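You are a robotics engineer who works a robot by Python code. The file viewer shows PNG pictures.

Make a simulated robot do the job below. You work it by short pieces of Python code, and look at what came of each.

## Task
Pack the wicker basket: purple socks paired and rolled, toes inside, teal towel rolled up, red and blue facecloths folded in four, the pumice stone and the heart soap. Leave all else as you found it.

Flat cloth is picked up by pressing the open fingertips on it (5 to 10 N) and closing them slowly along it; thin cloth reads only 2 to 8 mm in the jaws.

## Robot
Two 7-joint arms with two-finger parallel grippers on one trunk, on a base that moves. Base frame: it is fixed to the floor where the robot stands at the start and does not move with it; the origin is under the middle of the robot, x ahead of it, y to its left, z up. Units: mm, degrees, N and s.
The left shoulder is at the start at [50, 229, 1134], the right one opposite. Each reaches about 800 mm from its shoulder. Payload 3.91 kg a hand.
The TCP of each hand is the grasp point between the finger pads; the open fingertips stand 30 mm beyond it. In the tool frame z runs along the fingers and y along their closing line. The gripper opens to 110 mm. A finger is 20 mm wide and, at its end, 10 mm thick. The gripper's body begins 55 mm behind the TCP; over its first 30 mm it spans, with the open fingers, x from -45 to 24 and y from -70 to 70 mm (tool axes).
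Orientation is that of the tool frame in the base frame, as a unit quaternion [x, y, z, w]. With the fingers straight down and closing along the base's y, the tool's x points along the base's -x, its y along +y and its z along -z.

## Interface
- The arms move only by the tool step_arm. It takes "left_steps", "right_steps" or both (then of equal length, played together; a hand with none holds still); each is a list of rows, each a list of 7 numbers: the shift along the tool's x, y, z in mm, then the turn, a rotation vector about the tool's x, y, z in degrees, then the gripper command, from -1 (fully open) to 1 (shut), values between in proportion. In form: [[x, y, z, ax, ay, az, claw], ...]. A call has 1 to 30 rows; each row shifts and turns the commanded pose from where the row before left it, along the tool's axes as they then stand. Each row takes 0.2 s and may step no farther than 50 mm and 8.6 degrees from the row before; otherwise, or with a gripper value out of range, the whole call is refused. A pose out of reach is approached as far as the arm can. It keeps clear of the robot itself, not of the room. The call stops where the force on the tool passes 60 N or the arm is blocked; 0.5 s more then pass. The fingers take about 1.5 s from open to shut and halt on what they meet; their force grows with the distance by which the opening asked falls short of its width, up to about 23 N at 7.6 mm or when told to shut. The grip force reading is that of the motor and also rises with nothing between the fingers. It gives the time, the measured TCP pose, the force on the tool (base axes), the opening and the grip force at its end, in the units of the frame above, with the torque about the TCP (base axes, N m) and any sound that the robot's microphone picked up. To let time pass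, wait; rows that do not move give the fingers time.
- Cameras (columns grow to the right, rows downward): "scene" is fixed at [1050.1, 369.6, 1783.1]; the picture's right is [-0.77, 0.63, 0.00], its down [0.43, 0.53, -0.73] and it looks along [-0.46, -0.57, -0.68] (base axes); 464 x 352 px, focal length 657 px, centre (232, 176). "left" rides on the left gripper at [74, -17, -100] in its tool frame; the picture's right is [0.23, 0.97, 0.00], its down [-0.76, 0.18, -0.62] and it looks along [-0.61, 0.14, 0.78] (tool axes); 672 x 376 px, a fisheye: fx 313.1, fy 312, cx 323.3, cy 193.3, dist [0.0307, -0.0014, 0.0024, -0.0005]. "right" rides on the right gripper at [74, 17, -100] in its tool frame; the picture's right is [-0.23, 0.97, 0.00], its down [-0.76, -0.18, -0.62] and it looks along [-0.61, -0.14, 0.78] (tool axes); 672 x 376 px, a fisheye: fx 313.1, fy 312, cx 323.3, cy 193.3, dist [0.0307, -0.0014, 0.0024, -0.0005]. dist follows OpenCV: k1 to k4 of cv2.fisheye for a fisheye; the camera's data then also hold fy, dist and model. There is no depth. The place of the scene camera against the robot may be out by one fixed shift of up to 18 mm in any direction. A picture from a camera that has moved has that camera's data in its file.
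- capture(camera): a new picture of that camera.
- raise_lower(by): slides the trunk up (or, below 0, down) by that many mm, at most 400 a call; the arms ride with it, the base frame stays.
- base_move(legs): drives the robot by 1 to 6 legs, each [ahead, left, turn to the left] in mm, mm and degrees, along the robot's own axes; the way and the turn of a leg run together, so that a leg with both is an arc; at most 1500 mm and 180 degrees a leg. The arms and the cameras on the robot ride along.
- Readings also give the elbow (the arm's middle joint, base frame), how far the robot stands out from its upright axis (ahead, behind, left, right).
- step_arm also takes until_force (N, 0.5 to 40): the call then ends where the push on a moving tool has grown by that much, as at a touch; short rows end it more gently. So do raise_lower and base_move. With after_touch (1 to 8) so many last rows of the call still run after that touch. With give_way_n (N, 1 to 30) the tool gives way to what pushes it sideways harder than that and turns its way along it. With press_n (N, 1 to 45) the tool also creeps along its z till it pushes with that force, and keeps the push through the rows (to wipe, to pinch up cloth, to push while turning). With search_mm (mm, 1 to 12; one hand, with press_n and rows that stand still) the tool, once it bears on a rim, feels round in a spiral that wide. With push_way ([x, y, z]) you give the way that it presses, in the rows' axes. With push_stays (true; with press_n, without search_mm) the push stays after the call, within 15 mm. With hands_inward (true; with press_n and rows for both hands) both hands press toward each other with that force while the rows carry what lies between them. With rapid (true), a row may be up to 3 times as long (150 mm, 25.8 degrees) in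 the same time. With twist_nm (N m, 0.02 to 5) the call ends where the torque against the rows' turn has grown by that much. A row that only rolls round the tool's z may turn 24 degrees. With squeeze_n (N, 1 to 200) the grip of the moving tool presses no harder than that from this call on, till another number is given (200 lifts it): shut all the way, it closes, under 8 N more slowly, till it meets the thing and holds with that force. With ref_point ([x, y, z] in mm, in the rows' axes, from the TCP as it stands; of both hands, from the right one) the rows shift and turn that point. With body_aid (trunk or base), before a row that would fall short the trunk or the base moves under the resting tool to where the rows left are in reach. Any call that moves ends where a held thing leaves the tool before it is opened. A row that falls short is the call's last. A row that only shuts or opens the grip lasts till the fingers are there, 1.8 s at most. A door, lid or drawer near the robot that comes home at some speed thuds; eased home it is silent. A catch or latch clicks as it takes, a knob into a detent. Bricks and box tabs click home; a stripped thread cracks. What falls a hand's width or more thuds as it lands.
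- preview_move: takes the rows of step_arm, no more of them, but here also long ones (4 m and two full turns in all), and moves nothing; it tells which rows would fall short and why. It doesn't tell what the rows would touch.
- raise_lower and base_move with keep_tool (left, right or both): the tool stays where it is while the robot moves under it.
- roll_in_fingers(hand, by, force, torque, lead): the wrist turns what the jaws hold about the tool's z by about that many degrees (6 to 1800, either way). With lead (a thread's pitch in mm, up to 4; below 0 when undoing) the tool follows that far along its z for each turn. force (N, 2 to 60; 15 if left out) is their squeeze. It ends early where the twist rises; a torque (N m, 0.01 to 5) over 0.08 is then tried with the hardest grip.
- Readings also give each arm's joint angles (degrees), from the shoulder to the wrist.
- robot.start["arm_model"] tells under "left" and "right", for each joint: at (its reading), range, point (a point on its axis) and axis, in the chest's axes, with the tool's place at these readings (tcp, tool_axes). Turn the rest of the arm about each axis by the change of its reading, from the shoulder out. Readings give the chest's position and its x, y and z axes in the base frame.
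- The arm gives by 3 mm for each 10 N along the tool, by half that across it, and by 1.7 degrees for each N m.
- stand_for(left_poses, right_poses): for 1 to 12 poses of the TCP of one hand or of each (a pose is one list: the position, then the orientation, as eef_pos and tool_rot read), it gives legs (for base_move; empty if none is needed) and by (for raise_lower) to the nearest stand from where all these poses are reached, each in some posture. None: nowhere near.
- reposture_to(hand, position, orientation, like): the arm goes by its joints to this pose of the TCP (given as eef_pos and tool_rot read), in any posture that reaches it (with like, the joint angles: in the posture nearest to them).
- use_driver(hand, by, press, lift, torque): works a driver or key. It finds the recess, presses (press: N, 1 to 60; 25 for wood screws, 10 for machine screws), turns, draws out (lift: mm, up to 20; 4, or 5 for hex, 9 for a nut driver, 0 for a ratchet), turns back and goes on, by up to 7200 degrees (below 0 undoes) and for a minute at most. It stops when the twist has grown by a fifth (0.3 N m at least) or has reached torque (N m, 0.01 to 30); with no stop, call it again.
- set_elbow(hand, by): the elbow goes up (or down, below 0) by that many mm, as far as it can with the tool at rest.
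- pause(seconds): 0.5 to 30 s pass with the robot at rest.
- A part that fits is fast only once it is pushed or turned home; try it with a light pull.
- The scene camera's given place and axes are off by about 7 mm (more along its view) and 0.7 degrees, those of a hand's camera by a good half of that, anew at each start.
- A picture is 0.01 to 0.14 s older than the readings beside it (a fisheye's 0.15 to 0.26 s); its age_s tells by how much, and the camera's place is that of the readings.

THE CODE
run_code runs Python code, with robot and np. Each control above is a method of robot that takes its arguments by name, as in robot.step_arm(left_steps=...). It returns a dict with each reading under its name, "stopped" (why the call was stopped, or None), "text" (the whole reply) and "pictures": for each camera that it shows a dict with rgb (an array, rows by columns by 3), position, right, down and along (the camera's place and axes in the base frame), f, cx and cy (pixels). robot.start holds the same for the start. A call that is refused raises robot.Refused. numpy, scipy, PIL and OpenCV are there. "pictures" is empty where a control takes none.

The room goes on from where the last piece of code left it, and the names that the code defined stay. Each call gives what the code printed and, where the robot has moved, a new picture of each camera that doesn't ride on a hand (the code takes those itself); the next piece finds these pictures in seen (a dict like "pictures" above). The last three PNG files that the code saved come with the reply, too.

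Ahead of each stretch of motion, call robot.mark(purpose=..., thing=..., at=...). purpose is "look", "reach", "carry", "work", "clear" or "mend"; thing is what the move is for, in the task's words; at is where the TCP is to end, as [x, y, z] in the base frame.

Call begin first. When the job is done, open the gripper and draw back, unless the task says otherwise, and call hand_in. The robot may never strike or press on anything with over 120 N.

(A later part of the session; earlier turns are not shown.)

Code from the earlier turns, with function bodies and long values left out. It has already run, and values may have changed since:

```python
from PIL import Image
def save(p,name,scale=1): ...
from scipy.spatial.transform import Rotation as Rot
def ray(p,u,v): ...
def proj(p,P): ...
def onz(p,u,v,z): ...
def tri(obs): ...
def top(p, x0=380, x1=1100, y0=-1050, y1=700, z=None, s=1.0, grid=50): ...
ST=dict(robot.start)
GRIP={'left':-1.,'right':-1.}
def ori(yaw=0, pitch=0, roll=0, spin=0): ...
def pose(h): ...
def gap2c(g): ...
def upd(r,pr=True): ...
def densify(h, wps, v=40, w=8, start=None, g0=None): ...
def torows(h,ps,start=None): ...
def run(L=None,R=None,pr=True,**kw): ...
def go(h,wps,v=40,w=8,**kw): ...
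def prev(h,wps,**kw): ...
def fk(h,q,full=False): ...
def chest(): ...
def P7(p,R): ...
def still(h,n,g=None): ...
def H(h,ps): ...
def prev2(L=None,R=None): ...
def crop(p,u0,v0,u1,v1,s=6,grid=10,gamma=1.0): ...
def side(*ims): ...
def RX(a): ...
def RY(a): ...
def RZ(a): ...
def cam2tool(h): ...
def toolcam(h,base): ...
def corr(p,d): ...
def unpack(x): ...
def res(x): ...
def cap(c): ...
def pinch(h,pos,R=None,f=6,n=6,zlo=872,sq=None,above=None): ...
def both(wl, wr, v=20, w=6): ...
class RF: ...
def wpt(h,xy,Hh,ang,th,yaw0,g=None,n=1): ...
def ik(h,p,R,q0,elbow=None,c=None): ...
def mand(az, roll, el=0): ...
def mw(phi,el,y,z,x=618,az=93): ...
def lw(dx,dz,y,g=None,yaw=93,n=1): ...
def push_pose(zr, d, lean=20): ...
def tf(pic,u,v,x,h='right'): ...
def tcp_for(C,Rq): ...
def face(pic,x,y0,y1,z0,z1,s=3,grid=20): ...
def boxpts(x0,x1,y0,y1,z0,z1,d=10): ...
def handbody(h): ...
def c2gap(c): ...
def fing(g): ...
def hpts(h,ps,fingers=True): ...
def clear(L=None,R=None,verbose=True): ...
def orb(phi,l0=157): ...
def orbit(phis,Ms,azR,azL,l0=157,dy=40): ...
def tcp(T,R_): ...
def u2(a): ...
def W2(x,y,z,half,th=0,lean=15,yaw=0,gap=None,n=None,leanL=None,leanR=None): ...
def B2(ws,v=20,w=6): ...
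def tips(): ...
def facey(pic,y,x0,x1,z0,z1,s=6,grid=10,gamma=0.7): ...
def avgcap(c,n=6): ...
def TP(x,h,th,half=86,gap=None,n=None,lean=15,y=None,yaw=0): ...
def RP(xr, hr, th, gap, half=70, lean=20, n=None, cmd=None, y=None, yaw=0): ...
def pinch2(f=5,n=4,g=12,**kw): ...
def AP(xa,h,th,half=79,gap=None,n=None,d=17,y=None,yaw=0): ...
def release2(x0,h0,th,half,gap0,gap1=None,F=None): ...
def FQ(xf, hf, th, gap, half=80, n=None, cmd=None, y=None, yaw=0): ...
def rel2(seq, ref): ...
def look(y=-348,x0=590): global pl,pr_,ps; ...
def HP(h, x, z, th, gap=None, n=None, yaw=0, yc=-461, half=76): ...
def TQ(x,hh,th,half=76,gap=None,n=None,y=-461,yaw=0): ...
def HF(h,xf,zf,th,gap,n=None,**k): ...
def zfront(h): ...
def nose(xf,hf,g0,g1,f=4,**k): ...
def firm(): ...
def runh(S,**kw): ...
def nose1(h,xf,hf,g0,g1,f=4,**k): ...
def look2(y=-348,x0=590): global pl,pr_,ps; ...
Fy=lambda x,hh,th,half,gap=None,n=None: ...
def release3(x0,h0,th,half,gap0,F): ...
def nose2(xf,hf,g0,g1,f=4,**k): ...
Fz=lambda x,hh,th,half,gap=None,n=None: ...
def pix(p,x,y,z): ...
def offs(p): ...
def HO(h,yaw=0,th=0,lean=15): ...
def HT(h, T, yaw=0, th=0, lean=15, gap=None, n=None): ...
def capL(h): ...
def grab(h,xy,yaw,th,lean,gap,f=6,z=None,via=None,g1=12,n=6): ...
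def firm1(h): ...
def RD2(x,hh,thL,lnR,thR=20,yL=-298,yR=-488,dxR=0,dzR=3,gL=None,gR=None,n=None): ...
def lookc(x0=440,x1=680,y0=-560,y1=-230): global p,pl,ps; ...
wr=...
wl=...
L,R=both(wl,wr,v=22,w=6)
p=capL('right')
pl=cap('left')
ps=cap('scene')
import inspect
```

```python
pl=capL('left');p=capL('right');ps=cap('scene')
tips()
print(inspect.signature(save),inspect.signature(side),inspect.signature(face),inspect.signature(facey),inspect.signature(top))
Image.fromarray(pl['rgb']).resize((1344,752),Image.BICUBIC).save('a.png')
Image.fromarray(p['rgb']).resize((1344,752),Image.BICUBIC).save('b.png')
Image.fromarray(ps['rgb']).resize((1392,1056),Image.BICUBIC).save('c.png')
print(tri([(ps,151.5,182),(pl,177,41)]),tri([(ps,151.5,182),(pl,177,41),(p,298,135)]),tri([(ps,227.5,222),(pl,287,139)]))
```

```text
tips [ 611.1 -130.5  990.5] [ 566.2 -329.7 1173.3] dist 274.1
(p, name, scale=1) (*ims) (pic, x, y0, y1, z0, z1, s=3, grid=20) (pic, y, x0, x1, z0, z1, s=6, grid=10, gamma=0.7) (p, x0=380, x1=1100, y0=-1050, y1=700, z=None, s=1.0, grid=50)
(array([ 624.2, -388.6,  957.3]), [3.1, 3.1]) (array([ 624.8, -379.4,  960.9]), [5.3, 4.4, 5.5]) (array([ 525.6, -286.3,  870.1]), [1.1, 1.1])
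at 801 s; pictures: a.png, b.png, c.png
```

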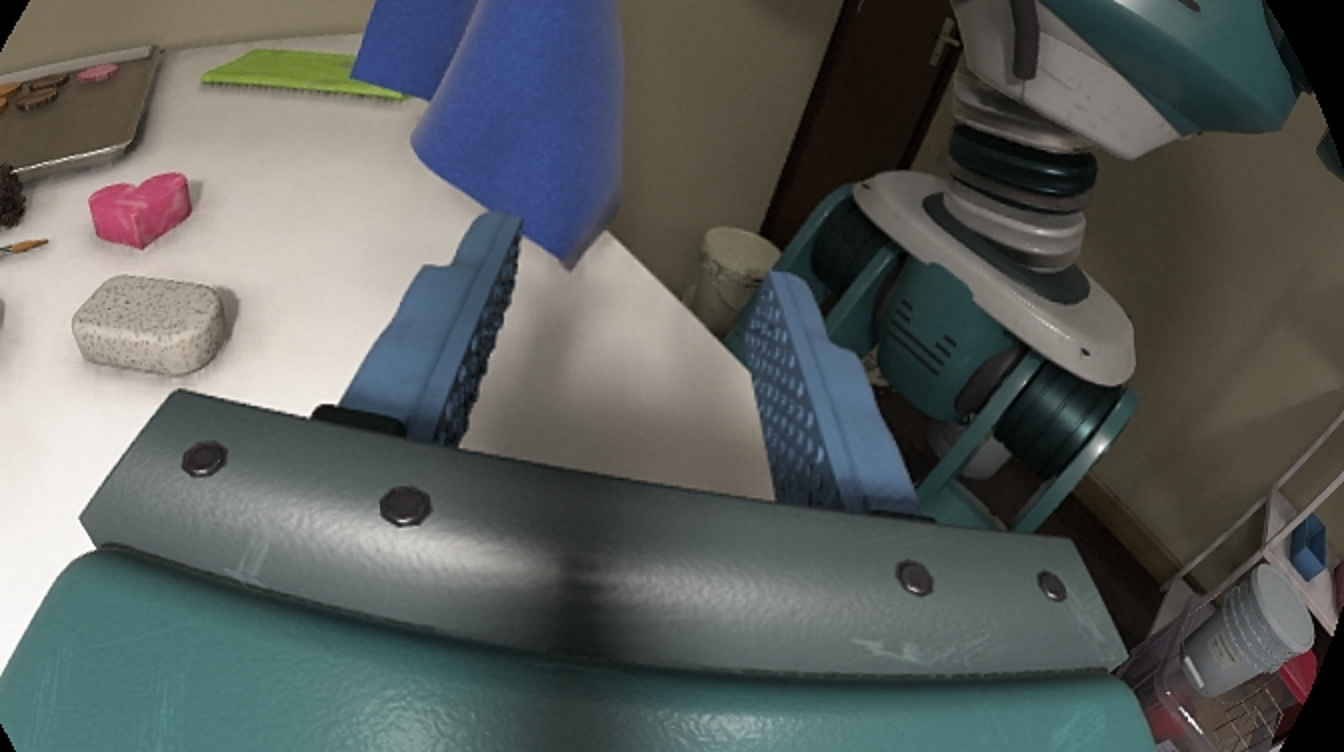

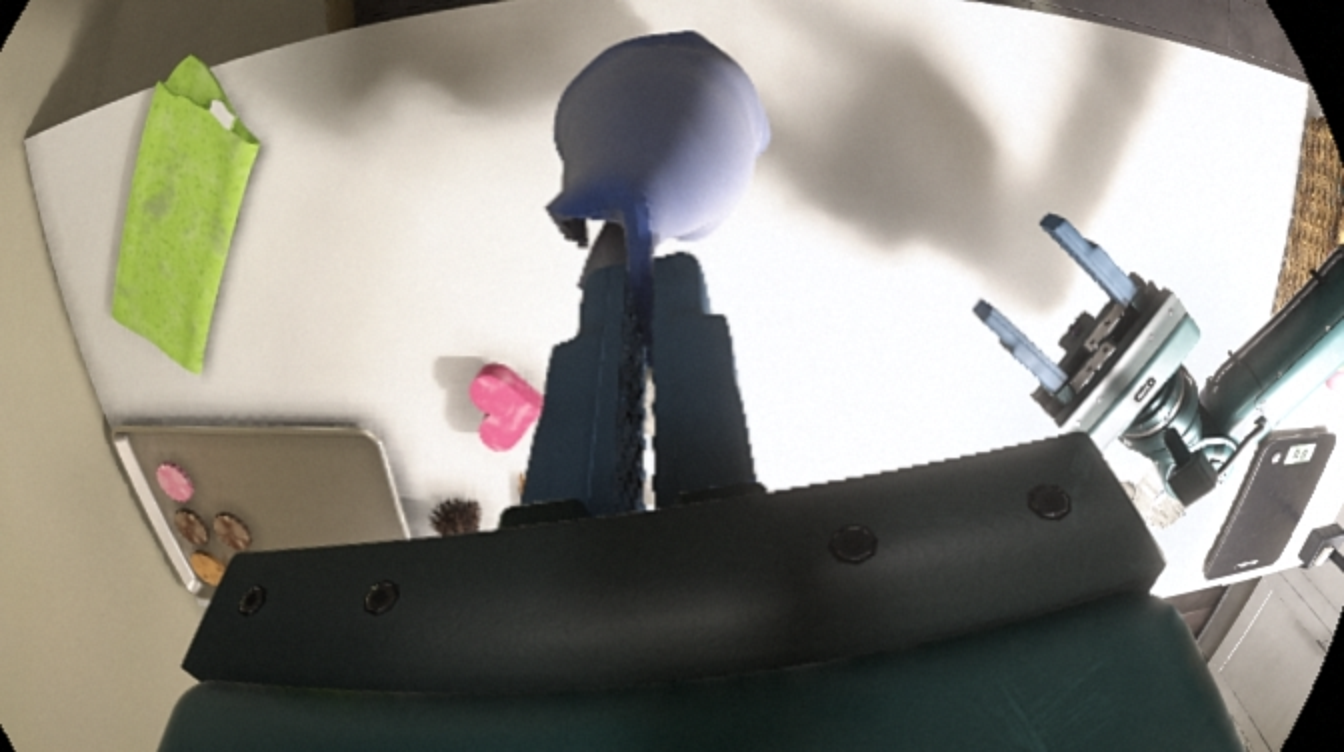

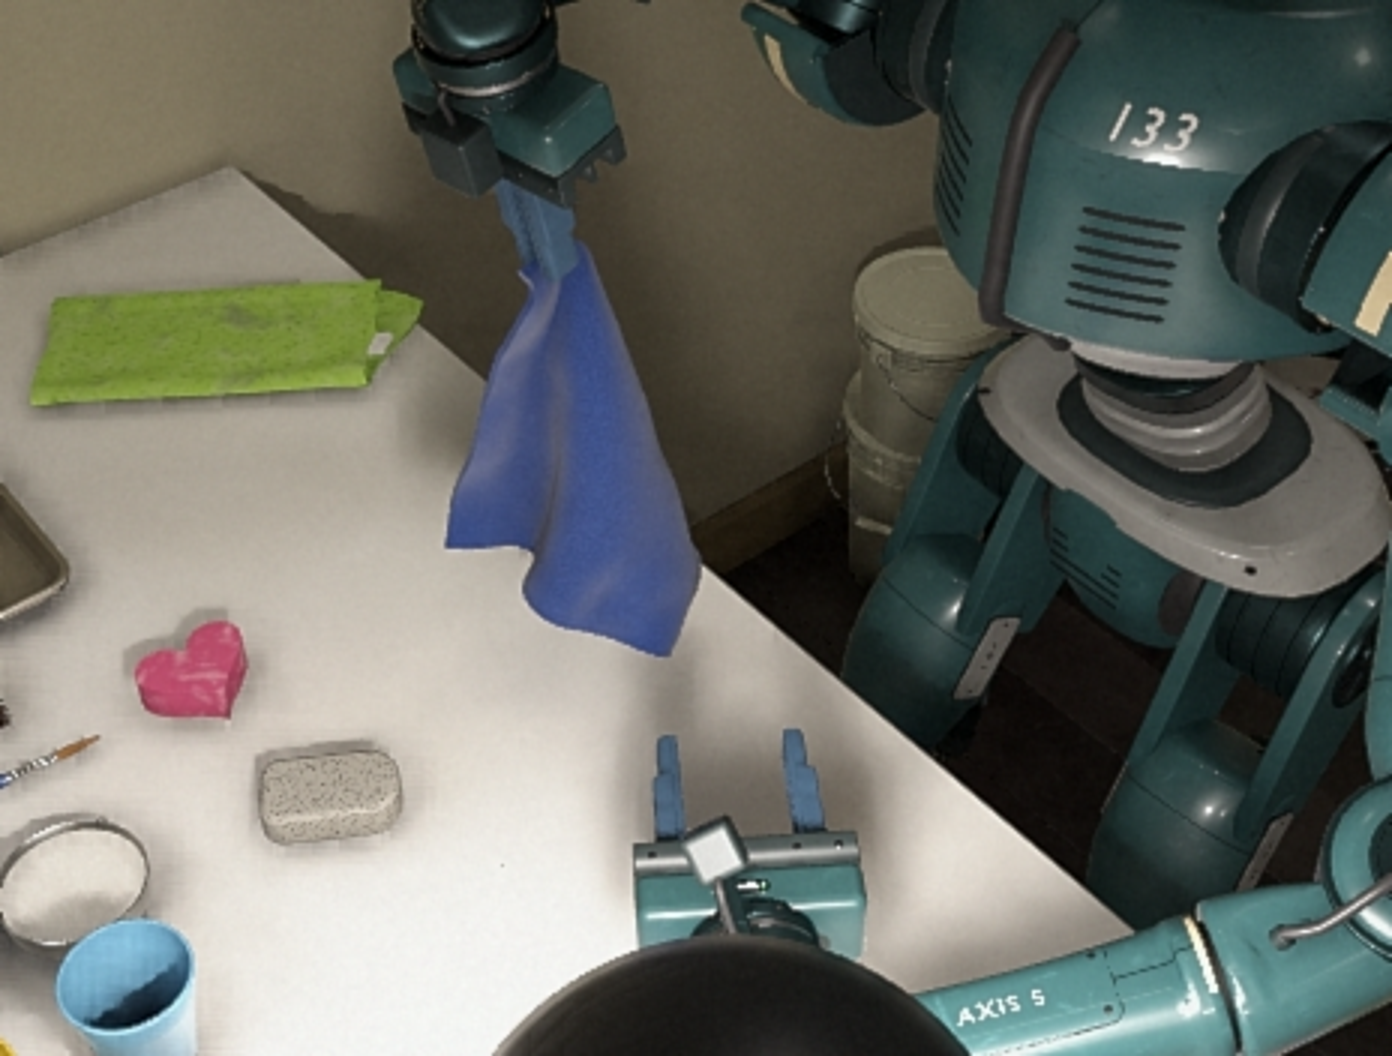

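```python
a=crop(ps,135,75,245,230,s=6,gamma=.7);b=crop(pl,160,0,330,145,s=6,gamma=.7);c=crop(p,260,5,395,165,s=6,gamma=.5)
a.save('a.png');b.save('b.png');c.save('c.png')
```

```text
at 801 s; pictures: a.png, b.png, c.png
```

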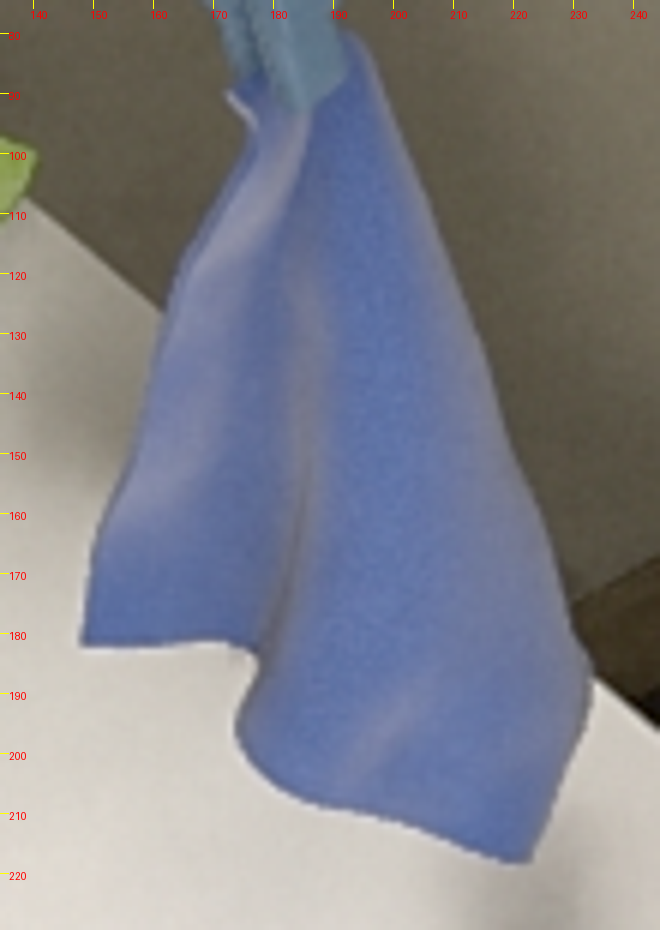

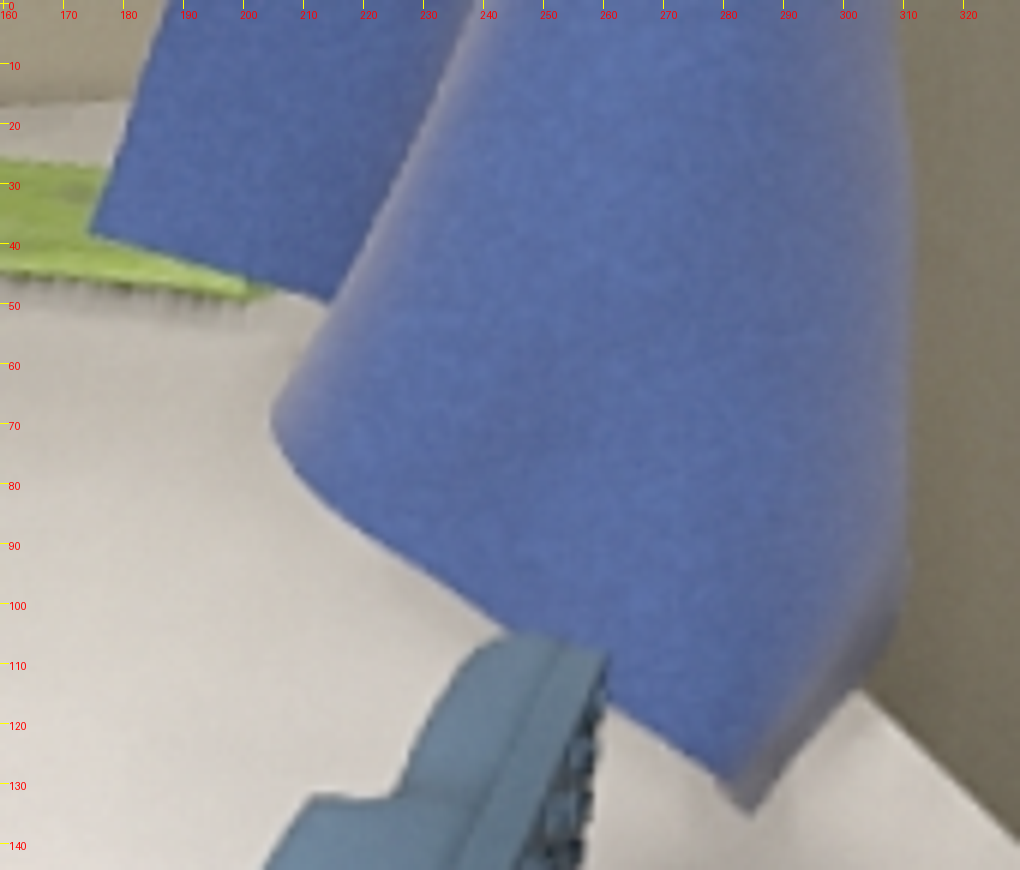

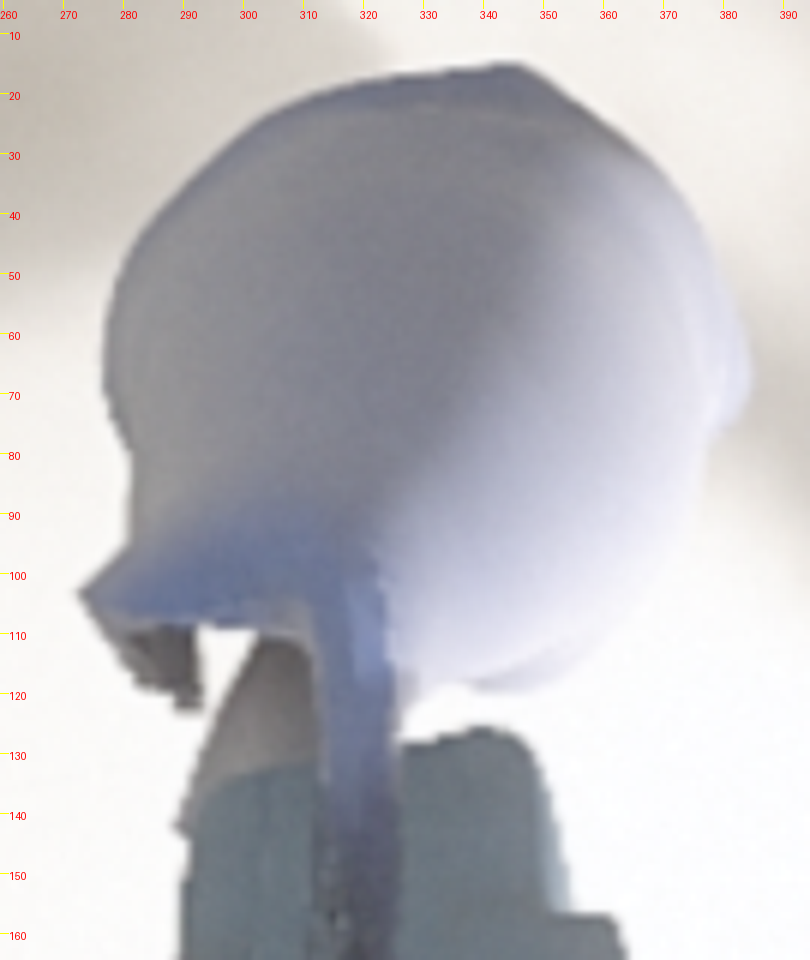

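```python
print(tri([(ps,148,181.5),(pl,174.5,38)]),tri([(ps,148,181.5),(pl,174.5,38),(p,288.5,142)]),tri([(pl,174.5,38),(p,288.5,142)]))
sc=[(148+i,181.7-0.04*i) for i in range(0,24)]+[(172,181.5),(176,183),(177,186),(175,191),(173.6,196),(175,201),(180,206),(186,208.5),(197,210.5),(210,214.5),(222,218)]
for uv in [(190,42.5),(200,45),(214,49.5),(204.5,70),(212,82),(230,95),(284,135)]:
    best=sorted([(tri([(ps,*s),(pl,*uv)])[1][0],s) for s in sc])[:3]
    print(uv,[(b[1],tri([(ps,*b[1]),(pl,*uv)])) for b in best])
for uv in [(178,28),(181,18),(187,0)]:
    best=sorted([(tri([(ps,*s),(pl,*uv)])[1][0],s) for s in [(148+ (181.5-v)*0.1,v) for v in range(163,182)]+[(150+(163-v)*.45,v) for v in range(148,163)]])[:1]
    print(uv,[(b[1],tri([(ps,*b[1]),(pl,*uv)])) for b in best])
print(ST['left_joints'] if 'left_joints' in ST else [k for k in ST])
```

```text
(array([ 627.7, -392.7,  959.2]), [1.6, 1.6]) (array([ 628.9, -388.4,  961.4]), [2.4, 1.9, 1.1]) (array([ 629.6, -387.7,  959.8]), [0.5, 0.5])
(190, 42.5) [((156, 181.38), (array([ 611.4, -390.1,  952.6]), [0.3, 0.3])), ((155, 181.42), (array([ 611.5, -392.4,  951.6]), [0.4, 0.4])), ((157, 181.33999999999997), (array([ 611.2, -387.9,  953.6]), [1.0, 1.0]))]
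(200, 45) [((162, 181.14), (array([ 600.7, -386.1,  950. ]), [0.0, 0.0])), ((173.6, 196), (array([ 617.6, -322.9,  970.9]), [0.6, 0.6])), ((186, 208.5), (array([ 630.3, -269.1,  989.4]), [0.6, 0.6]))]
(214, 49.5) [((171, 180.78), (array([ 585.2, -380.1,  945.5]), [0.3, 0.3])), ((170, 180.82), (array([ 585.2, -382.3,  944.5]), [0.5, 0.5])), ((172, 181.5), (array([ 586.2, -375.8,  947.1]), [0.6, 0.6]))]
(204.5, 70) [((157, 181.33999999999997), (array([ 578. , -443.3,  893.6]), [0.1, 0.1])), ((175, 201), (array([ 606.8, -338.4,  938.5]), [0.3, 0.3])), ((180, 206), (array([ 613.4, -313.3,  949.3]), [0.6, 0.6]))]
(212, 82) [((180, 206), (array([ 600.3, -332.5,  926.4]), [0.2, 0.2])), ((159, 181.26), (array([ 557.4, -471. ,  860.7]), [0.3, 0.3])), ((158, 181.29999999999998), (array([ 557.2, -474.1,  858.9]), [0.5, 0.5]))]
(230, 95) [((170, 180.82), (array([ 518.5, -491.2,  823.5]), [0.3, 0.3])), ((169, 180.85999999999999), (array([ 518.1, -494.5,  821.4]), [0.6, 0.6])), ((171, 180.78), (array([ 518.9, -487.9,  825.5]), [1.2, 1.2]))]
(284, 135) [((222, 218), (array([ 519.2, -307.8,  860.3]), [3.3, 3.3])), ((210, 214.5), (array([ 505.6, -347.7,  832.2]), [13.6, 13.6])), ((197, 210.5), (array([ 494.9, -386.5,  807.3]), [25.6, 25.6]))]
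(178, 28) [((148.35, 178), (array([ 626.1, -390. ,  970.6]), [0.1, 0.1]))]
(181, 18) [((148.95, 172), (array([ 622.5, -392. ,  981.5]), [0.3, 0.3]))]
(187, 0) [((149.85, 163), (array([ 617.7, -391.9, 1001.4]), [0.5, 0.5]))]
['stopped', 'text', 't', 'left_eef_pos', 'left_tool_rot', 'left_force', 'left_ft_torque', 'left_finger_gap', 'left_grip_force', 'left_joint angles', 'left_elbow', 'right_eef_pos', 'right_tool_rot', 'right_force', 'right_ft_torque', 'right_finger_gap', 'right_grip_force', 'right_joint angles', 'right_elbow', 'trunk travel left (down, up)', 'robot x, y, heading', 'stands out', 'chest position', 'chest axes', 'pictures', 'arm_model', "left joints allow a turn about the tool's z of", "right joints allow a turn about the tool's z of", 'stopped in row 5 (right hand)', 'left_mean force', 'right_mean force', 'stopped in row 6 (left hand)', 'stopped in row 6 (right hand)', 'stopped in row 5 (left hand)', 'stopped in row 3 (left hand)', 'stopped in row 4 (left hand)', 'stopped in row 10 (right hand)', 'stopped in row 2 (left hand)']
at 801 s; pictures: none, as the robot has not moved
```

```python
print(ST['left_joint angles'],ST['right_joint angles'],ST['robot x, y, heading'],ST['chest position'])
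T0=tips()['right'];C0=np.array([629,-389,960.])
def pv(h,wps):
    ps_=densify(h,wps,v=40,w=8)
    idx=sorted(set(np.linspace(0,len(ps_)-1,min(len(ps_),30)).round().astype(int)))
    r=robot.preview_move(**{h+'_steps':torows(h,[ps_[i] for i in idx])});return 'every row is in reach' in r['text'],r['text']
for X,Y in [(500,-250),(500,-300),(470,-250),(470,-300),(520,-200),(480,-200)]:
  for yr in (120,130,140):
    okR,tR=pv('right',[HT('right',(X,Y,1188),yr,0,12)])
    if not okR: print(X,Y,yr,'R no');continue
    Rz=Rot.from_euler('z',yr-100,degrees=True);C=np.array([X,Y,1188])+Rz.apply(C0-T0)
    res=[]
    for yl in (-50,-60,-70):
        d=HO('left',yl,0,75).apply([0,0,1]);T=C+np.array([0,0,24])+d*28
        ok,t=pv('left',[HT('left',T-d*70,yl,0,75),HT('left',T,yl,0,75)]);res.append((yl,ok))
    print(X,Y,yr,C.round(),res)
```

```text
[63.8, 35.2, -81.7, 67.2, -21.6, 91.7, -104.8] [120.0, 34.3, -92.8, 98.9, -52.6, 106.4, -120.9] [196.5, -206.9, 0.6] [196.6, -206.7, 1201.0]
tips [ 611.1 -130.5  990.5] [ 566.2 -329.7 1173.3] dist 274.1
500 -250 120 [ 579. -284.  975.] [(-50, True), (-60, True), (-70, False)]
500 -250 130 [ 584. -270.  975.] [(-50, True), (-60, True), (-70, False)]
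500 -250 140 [ 586. -255.  975.] [(-50, True), (-60, True), (-70, False)]
500 -300 120 [ 579. -334.  975.] [(-50, True), (-60, True), (-70, False)]
500 -300 130 [ 584. -320.  975.] [(-50, True), (-60, True), (-70, False)]
500 -300 140 [ 586. -305.  975.] [(-50, True), (-60, True), (-70, False)]
470 -250 120 [ 549. -284.  975.] [(-50, True), (-60, True), (-70, True)]
470 -250 130 [ 554. -270.  975.] [(-50, True), (-60, True), (-70, True)]
470 -250 140 [ 556. -255.  975.] [(-50, True), (-60, True), (-70, True)]
470 -300 120 [ 549. -334.  975.] [(-50, True), (-60, True), (-70, False)]
470 -300 130 [ 554. -320.  975.] [(-50, True), (-60, True), (-70, False)]
470 -300 140 [ 556. -305.  975.] [(-50, True), (-60, True), (-70, False)]
520 -200 120 [ 599. -234.  975.] [(-50, True), (-60, True), (-70, False)]
520 -200 130 [ 604. -220.  975.] [(-50, True), (-60, False), (-70, False)]
520 -200 140 [ 606. -205.  975.] [(-50, True), (-60, False), (-70, False)]
480 -200 120 [ 559. -234.  975.] [(-50, True), (-60, True), (-70, True)]
480 -200 130 [ 564. -220.  975.] [(-50, True), (-60, True), (-70, False)]
480 -200 140 [ 566. -205.  975.] [(-50, True), (-60, True), (-70, False)]
at 804 s; pictures: scene
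```

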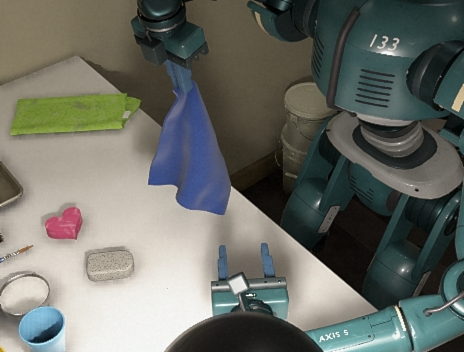

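```python
for z in (1000,960,940): print(onz(p,292,122,z).round(),onz(p,283,118,z).round())
X,Y=500,-305
Rz=Rot.from_euler('z',40,degrees=True);C=np.array([X,Y,1188])+Rz.apply(C0-T0)
d=HO('left',-58,0,75).apply([0,0,1]);T=C+np.array([0,0,22])-d*62
print(C,T)
L,R=both([HT('left',(640,-200,1002),-47,0,80,55),HT('left',T,-58,0,75,55)],[HT('right',(525,-315,1190),122,0,12),HT('right',(X,Y,1188),140,0,12)],v=16,w=4)
print(len(L));clear(L,R)
if prev2(L,R):
    robot.mark(purpose='reach',thing='blue facecloth',at=[float(v) for v in L[-1][0]])
    r=run(L+[L[-1]]*4,R+[R[-1]]*4)
    pl=capL('left');p=capL('right');ps=cap('scene');tips()
    Image.fromarray(pl['rgb']).resize((1344,752),Image.BICUBIC).save('a.png')
    crop(p,230,0,430,190,s=5,gamma=.5).save('b.png');crop(ps,130,50,330,260,s=5,gamma=.7).save('c.png')
```

```text
[ 595. -374. 1000.] [ 591. -383. 1000.]
[ 605. -381.  960.] [ 599. -391.  960.]
[ 610. -385.  940.] [ 604. -395.  940.]
[ 586.19284179 -310.09253793  974.72040982] [ 636.98023839 -278.35705033 1012.76719062]
12
min hand-hand 186 (row 11), body over table L 104 R 399, basket 198 (row 0)
PREV left hand would fall short: row 12 (row 12: joint 6 at its end (1 is at the shoulder); short by 8.0 mm and 1.0 degrees; the last pose is in reach with the trunk moved by -50.0 mm; with body_aid the robot looks for a place from which the rows are in reach)
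at 804 s; pictures: scene
```

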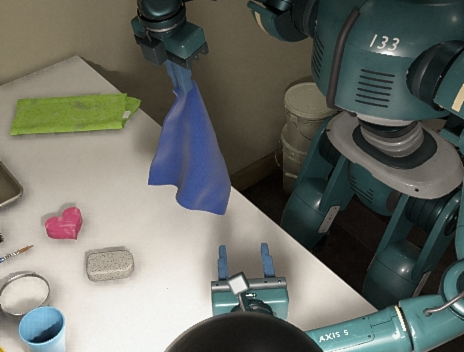

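```python
X,Y=485,-305
C=np.array([X,Y,1188])+Rz.apply(C0-T0)
d=HO('left',-55,0,75).apply([0,0,1]);T=C+np.array([0,0,22])-d*58
print(C,T)
L,R=both([HT('left',(630,-200,1002),-46,0,80,55),HT('left',T,-55,0,75,55)],[HT('right',(515,-315,1190),122,0,12),HT('right',(X,Y,1188),140,0,12)],v=16,w=4)
print(len(L));clear(L,R)
if prev2(L,R):
    robot.mark(purpose='reach',thing='blue facecloth',at=[float(v) for v in L[-1][0]])
    r=run(L+[L[-1]]*4,R+[R[-1]]*4)
    pl=capL('left');p=capL('right');ps=cap('scene');tips()
    Image.fromarray(pl['rgb']).resize((1344,752),Image.BICUBIC).save('a.png')
    crop(p,230,0,430,190,s=5,gamma=.5).save('b.png');crop(ps,130,50,330,260,s=5,gamma=.7).save('c.png')
```

```text
[ 571.19284179 -310.09253793  974.72040982] [ 617.08476848 -277.95866492 1011.73191444]
12
min hand-hand 184 (row 11), body over table L 104 R 399, basket 197 (row 0)
PREV every row is in reach
t 807.7 stopped None
  left [ 640.6 -260.9 1019.4] F [-0.5, 0.7, -0.6] gap 55.4 gf 0.0 q [  75    1  -85   38  -31  104 -104]
  right [ 491.3 -306.3 1223.6] F [0.1, 0.5, -0.5] gap 4.6 gf 13.6 q [ 124   30  -86  112  -47  107 -142]
tips [ 616.9 -277.5 1011.7] [ 485.3 -304.1 1188.3] dist 221.8
at 808 s; pictures: scene, a.png, b.png, c.png
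```

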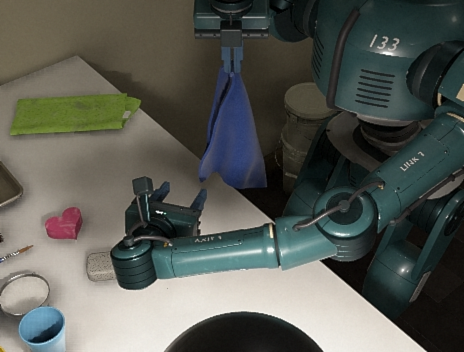

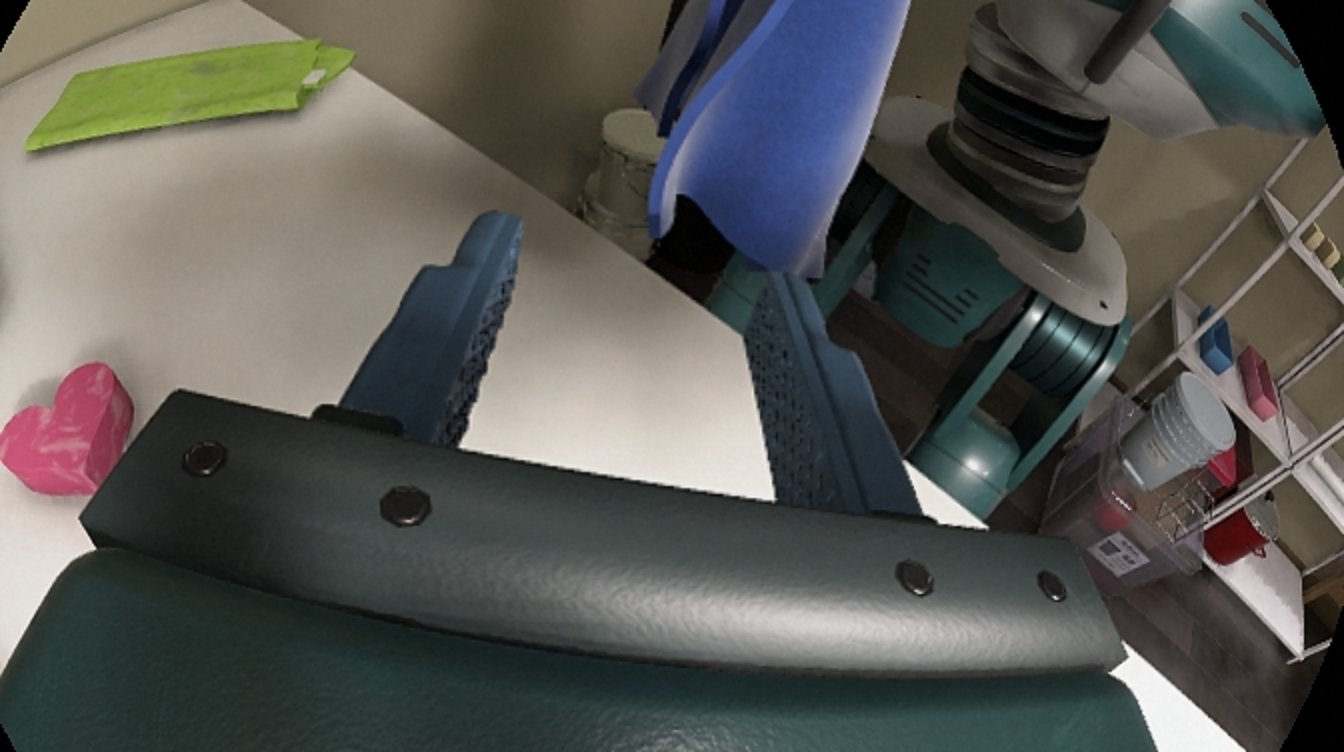

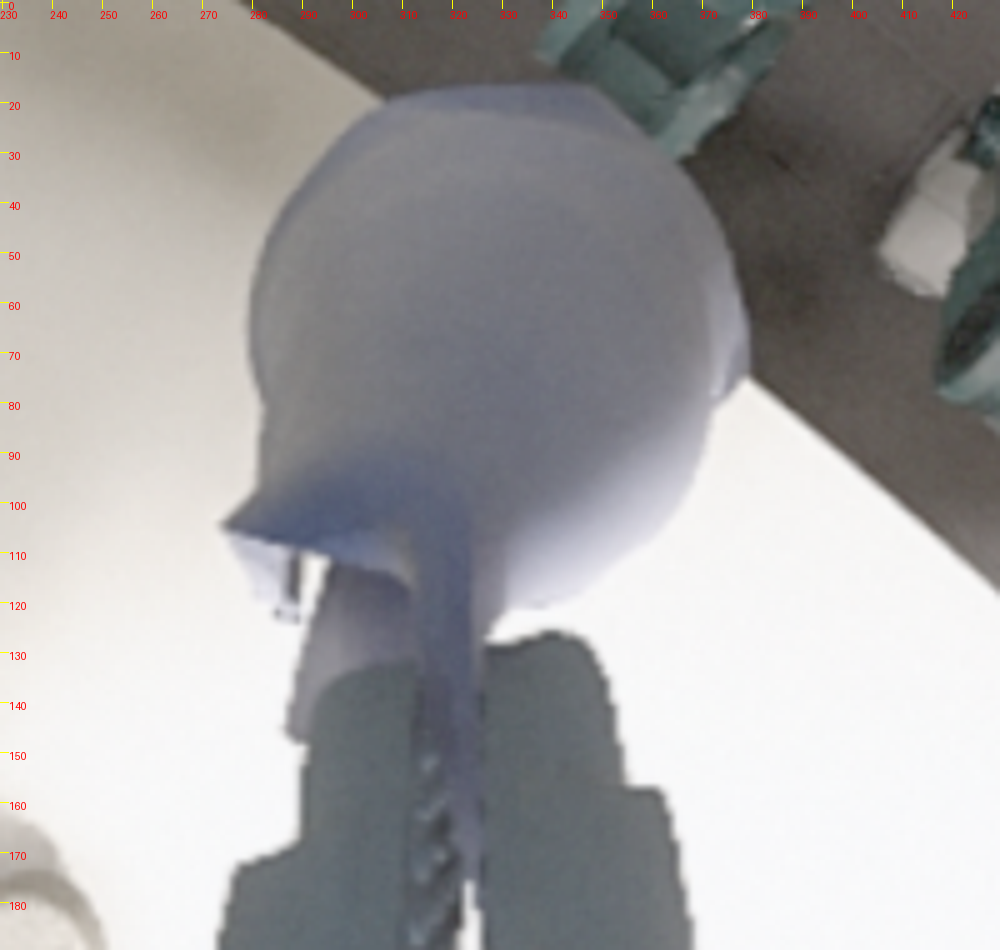

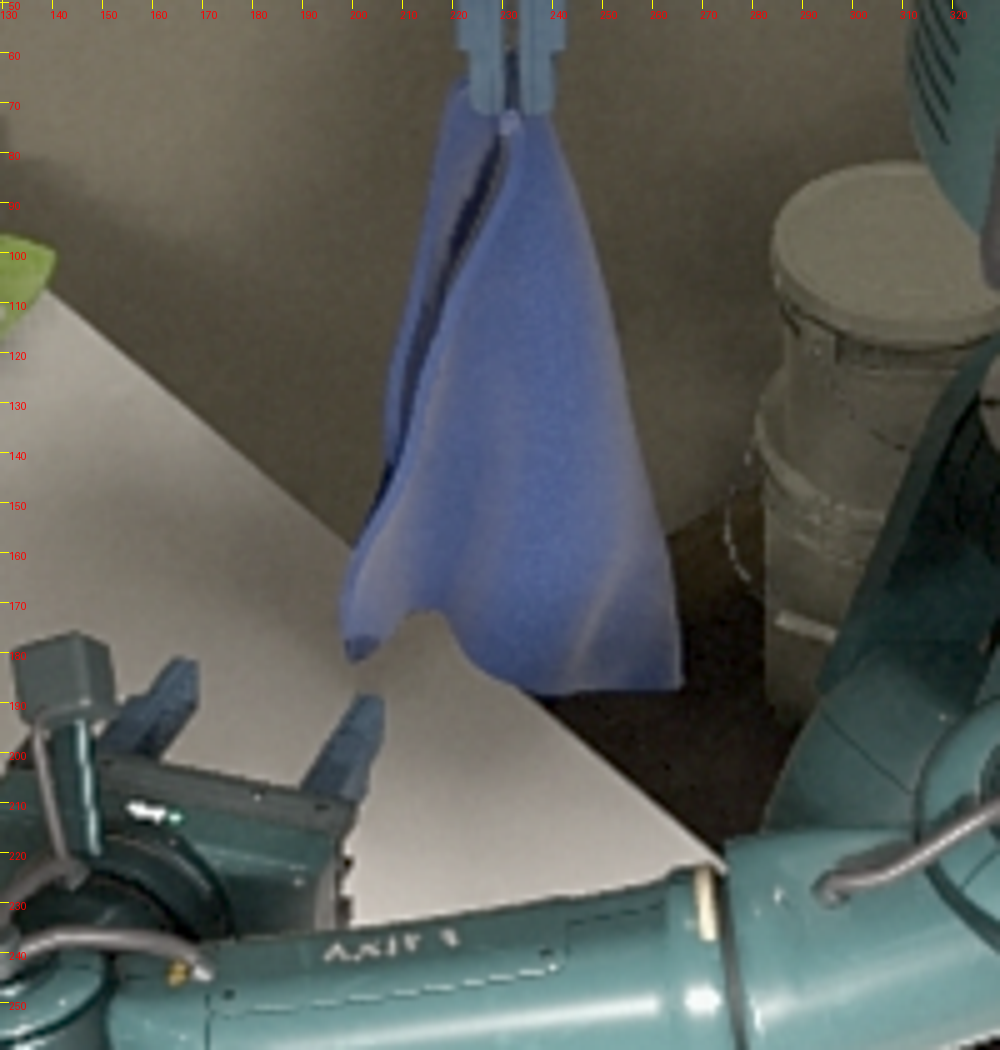

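```python
print(tri([(ps,200.5,181),(pl,327.5,118)]),tri([(ps,200.5,181),(pl,327.5,118),(p,288,147.5)]),tri([(pl,327.5,118),(p,288,147.5)]))
print(tri([(pl,332,68),(p,287,123.5)]))
for uv in [(327,100),(332,75),(345,55),(365,30),(385,5)]:
    sc=[(198.3,170),(198.5,168),(199,166),(199.5,164),(200.5,162),(201.5,160),(203,157),(204.5,154),(206,151),(207.5,148),(209,145),(210.5,141),(212,137),(213,133),(214.3,129),(215.5,125),(217,120),(218.5,115),(198.4,173),(198.7,176)]
    best=sorted([(tri([(ps,*s),(pl,*uv)])[1][0],s) for s in sc])[:2]
    print(uv,[(b[1],tri([(ps,*b[1]),(pl,*uv)])) for b in best])
crop(pl,290,0,460,150,s=6,gamma=.7).save('a.png')
```

```text
(array([ 573.1, -301.7,  989.6]), [4.0, 4.0]) (array([ 571.4, -304.7,  987. ]), [3.5, 4.9, 2.3]) (array([ 572.4, -303.8,  983.9]), [3.0, 3.0])
(array([ 545.2, -323.6, 1000.5]), [0.5, 0.5])
(327, 100) [((198.7, 176), (array([ 573.1, -305.7, 1000.1]), [3.1, 3.1])), ((198.4, 173), (array([ 571.1, -308.2, 1000.8]), [5.7, 5.7]))]
(332, 75) [((198.4, 173), (array([ 576.8, -302.6, 1017. ]), [1.0, 1.0])), ((198.3, 170), (array([ 572.7, -306.7, 1015.8]), [1.4, 1.4]))]
(345, 55) [((199, 166), (array([ 575.9, -300. , 1032.9]), [0.4, 0.4])), ((198.5, 168), (array([ 580.2, -296.7, 1034.6]), [0.8, 0.8]))]
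(365, 30) [((201.5, 160), (array([ 574.6, -294. , 1050.4]), [0.1, 0.1])), ((200.5, 162), (array([ 579.8, -290.6, 1052.2]), [0.8, 0.8]))]
(385, 5) [((204.5, 154), (array([ 571.4, -289.5, 1065.6]), [0.4, 0.4])), ((206, 151), (array([ 563.9, -293.9, 1063.9]), [0.8, 0.8]))]
at 808 s; pictures: a.png
```

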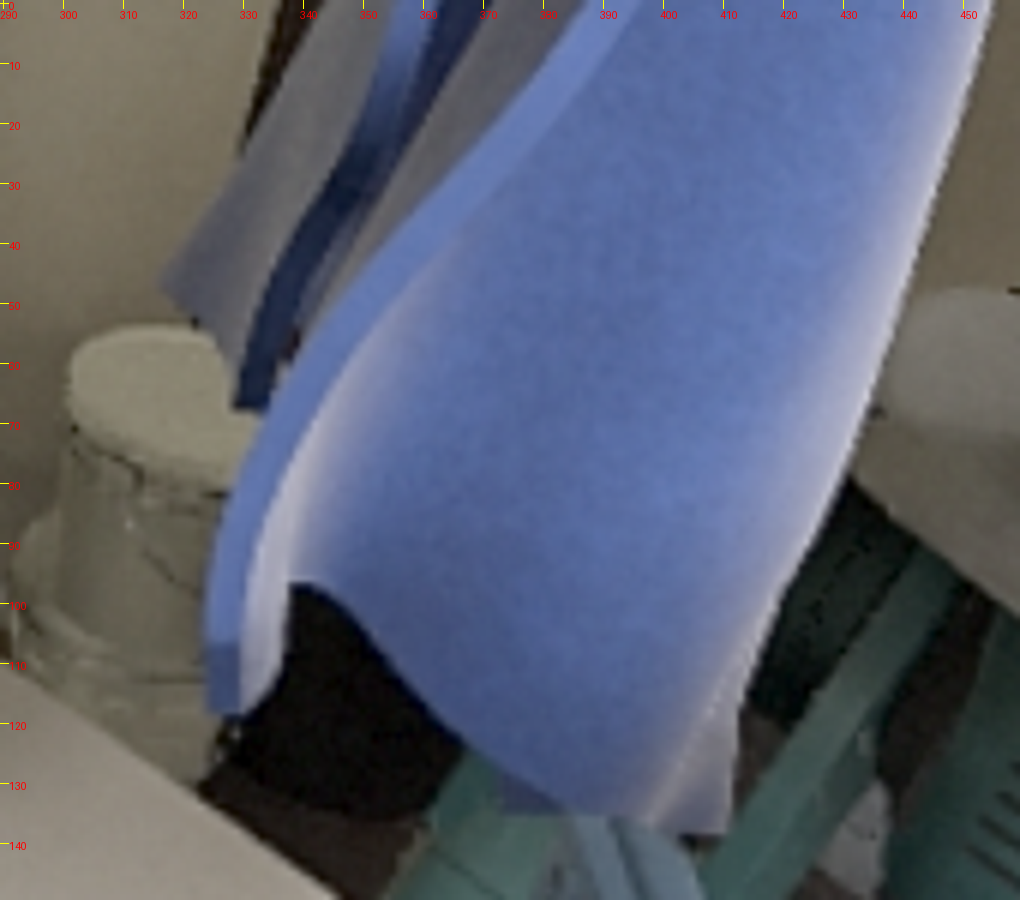

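```python
pl0=pl
L=densify('left',[HT('left',(578,-299,1008),-55,0,79,44)],v=14,w=4)
clear(L,None)
if prev2(L):
    r=run(L+[L[-1]]*2)
    pl=capL('left');p=capL('right');ps=cap('scene');tips()
    crop(pl,230,0,480,200,s=5,gamma=.7).save('a.png')
    crop(p,230,60,380,220,s=6,gamma=.6).save('b.png');crop(ps,150,100,280,230,s=7,gamma=.7).save('c.png')
```

```text
min hand-hand 167 (row 3), body over table L 129 R 411, basket 408 (row 0)
PREV every row is in reach
t 811.8 stopped None
  left [ 602.4 -281.7 1013.9] F [-0.4, 0.8, -0.7] gap 44.2 gf 0.1 q [  72    4  -86   52  -28   96 -101]
  right [ 491.4 -306.3 1223.7] F [0.1, 0.5, -0.4] gap 4.6 gf 14.4 q [ 124   30  -86  112  -47  107 -142]
tips [ 578.3 -298.6 1008. ] [ 485.4 -304.1 1188.4] dist 202.9
at 812 s; pictures: scene, a.png, b.png, c.png
```

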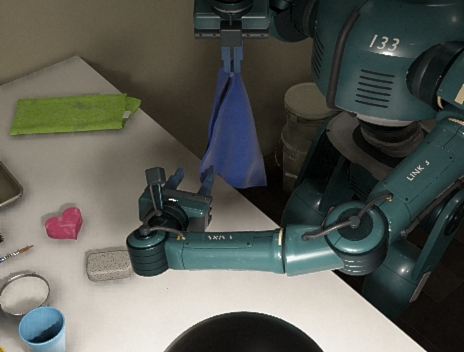

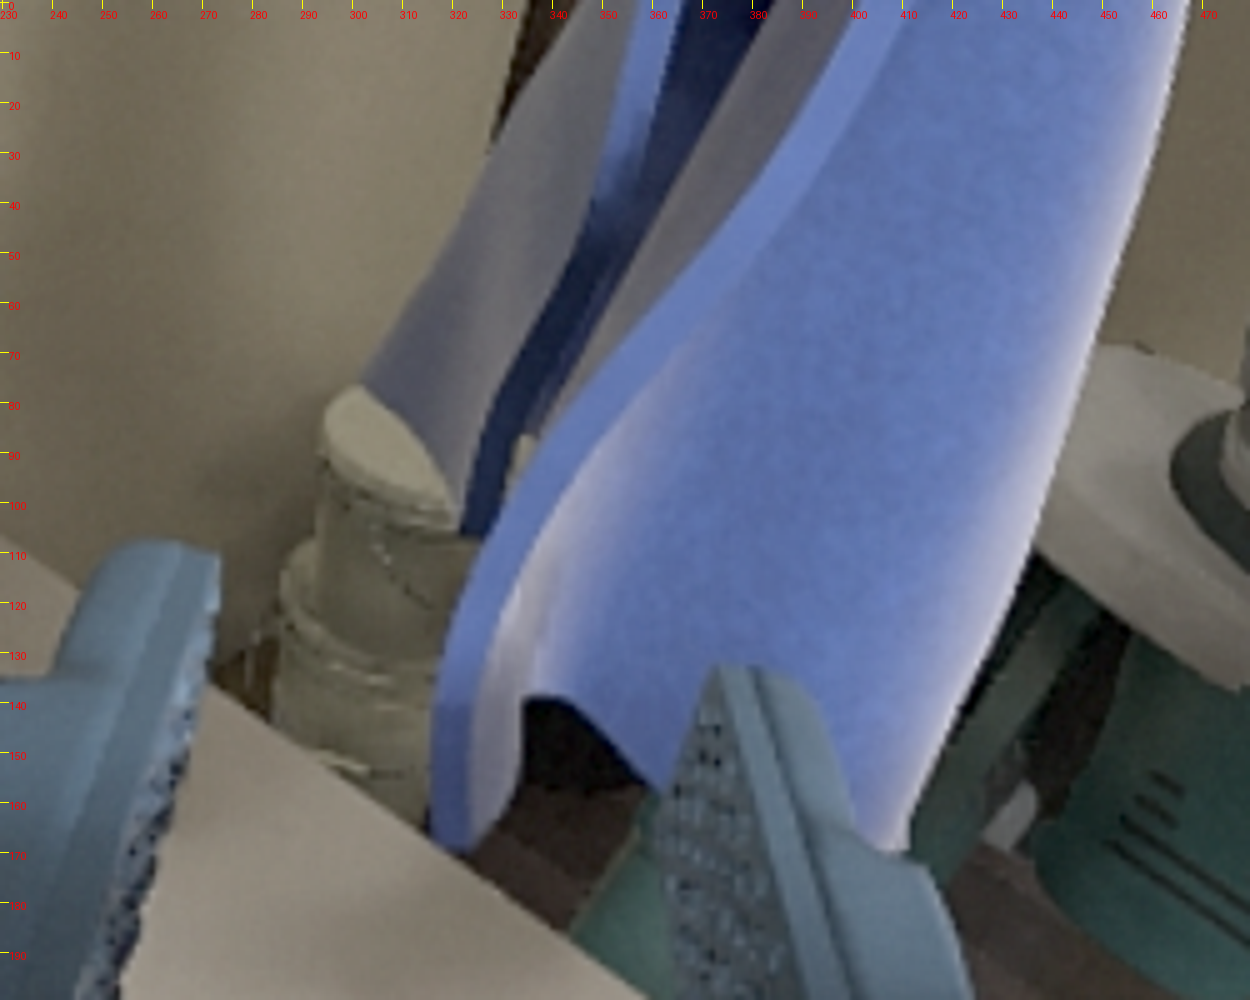

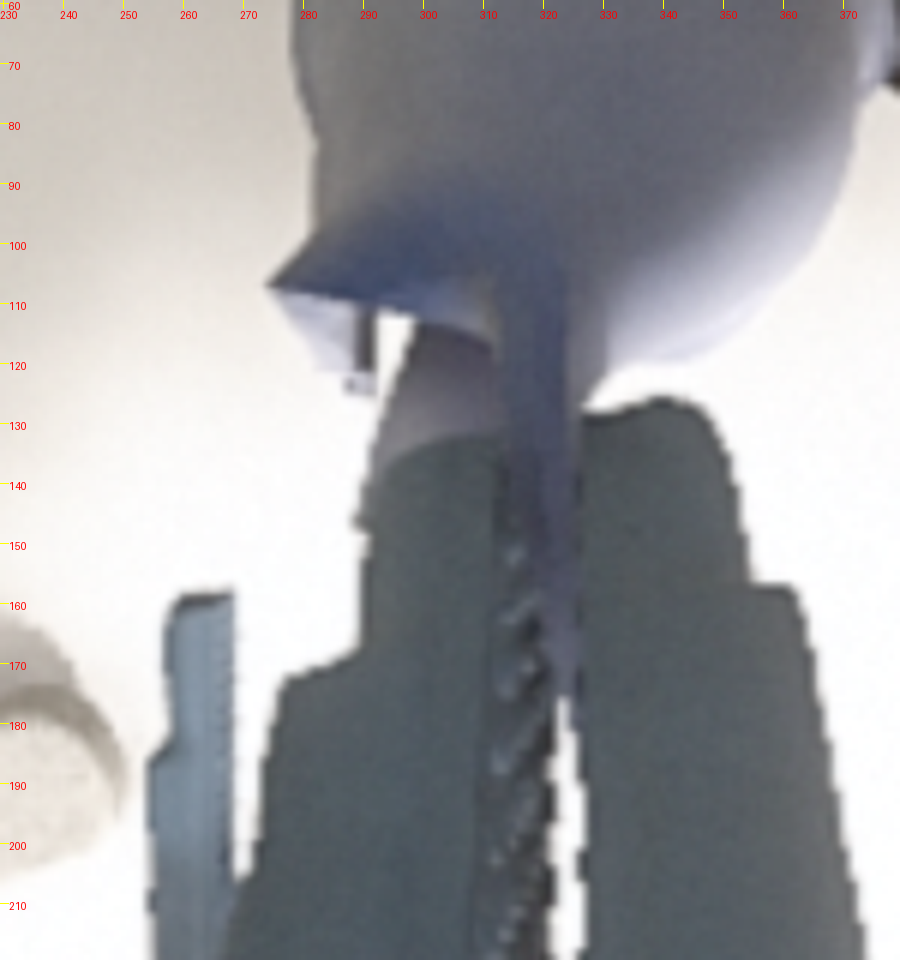

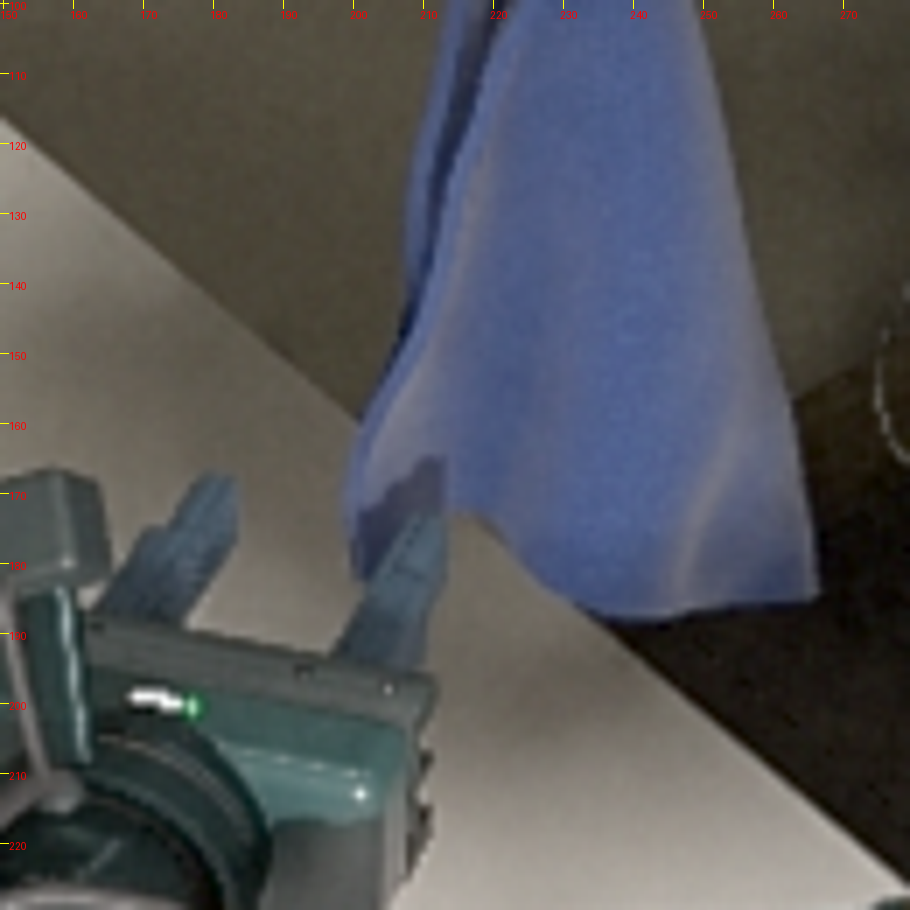

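```python
print(tri([(pl0,326.5,118),(pl,320,169.5)]),tri([(pl,320,169.5),(p,290,147)]),tri([(pl,320,169.5),(ps,201,182)]))
print(tri([(pl0,332,68),(pl,325,107)]),tri([(pl,325,107),(p,289,124)]))
P,Rl=pose('left')
for s in (-1,1):
    for x in (-10,10): print(s,x,proj(p,P+Rl.apply([x,s*22,30])).round(1),proj(ps,P+Rl.apply([x,s*22,30])).round(1),proj(pl,P+Rl.apply([x,s*22,30])).round(1))
for X_ in (tri([(pl0,326.5,118),(pl,320,169.5)])[0],tri([(pl,320,169.5),(p,290,147)])[0],tri([(pl,325,107),(p,289,124)])[0]): print(Rl.inv().apply(X_-P).round(1))
```

```text
(array([ 582.8, -293.2,  995.2]), [2.1, 2.1]) (array([ 570.9, -301.3,  982.3]), [3.9, 3.9]) (array([ 579.8, -292.9,  998.4]), [3.6, 3.6])
(array([ 566.7, -308.4, 1015.8]), [1.8, 1.8]) (array([ 544.4, -320.7,  999.5]), [1.4, 1.4])
-1 -10 [270.6 159.3] [187.  180.5] [268.4 148. ]
-1 10 [266.7 162.3] [187.1 170.7] [274.6 110. ]
1 -10 [308.8 160.9] [211.1 185. ] [358.2 166.3]
1 10 [307.1 164.1] [211.5 175.3] [370.8 130.8]
[-13.9   1.8  25.9]
[-23.7   2.   42.5]
[-0.4  1.3 71.3]
at 812 s; pictures: none, as the robot has not moved
```

```python
P1=P+Rl.apply([-2,1,33])
L=densify('left',[(P1,Rl,40,3)],v=14)
r=run(L+[L[-1]])
r=run([(P1,Rl,1.0)])
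if ST['left_grip_force']<12: firm1('left')
pl=capL('left');p=capL('right');ps=cap('scene');tips()
crop(pl,230,0,480,240,s=4,gamma=.7).save('a.png')
crop(p,230,60,380,220,s=6,gamma=.6).save('b.png');crop(ps,150,100,280,230,s=7,gamma=.7).save('c.png')
```

```text
t 813.2 stopped None
  left [ 575.9 -300.  1005.7] F [-0.5, 0.9, -0.9] gap 39.8 gf 0.2 q [ 70   5 -86  58 -29  90 -99]
  right [ 491.3 -306.3 1223.6] F [0.1, 0.5, -0.5] gap 4.6 gf 14.0 q [ 124   30  -86  112  -47  107 -142]
t 814.0 stopped None
  left [ 575.1 -299.1 1004.5] F [-0.5, 0.8, -0.6] gap 3.2 gf 23.5 q [ 70   5 -86  58 -30  90 -99]
  right [ 491.4 -306.4 1223.6] F [0.1, 0.6, -0.6] gap 4.6 gf 14.3 q [ 124   30  -86  112  -47  107 -142]
tips [ 551.  -315.9  998.6] [ 485.4 -304.2 1188.3] dist 201.0
at 814 s; pictures: scene, a.png, b.png, c.png
```

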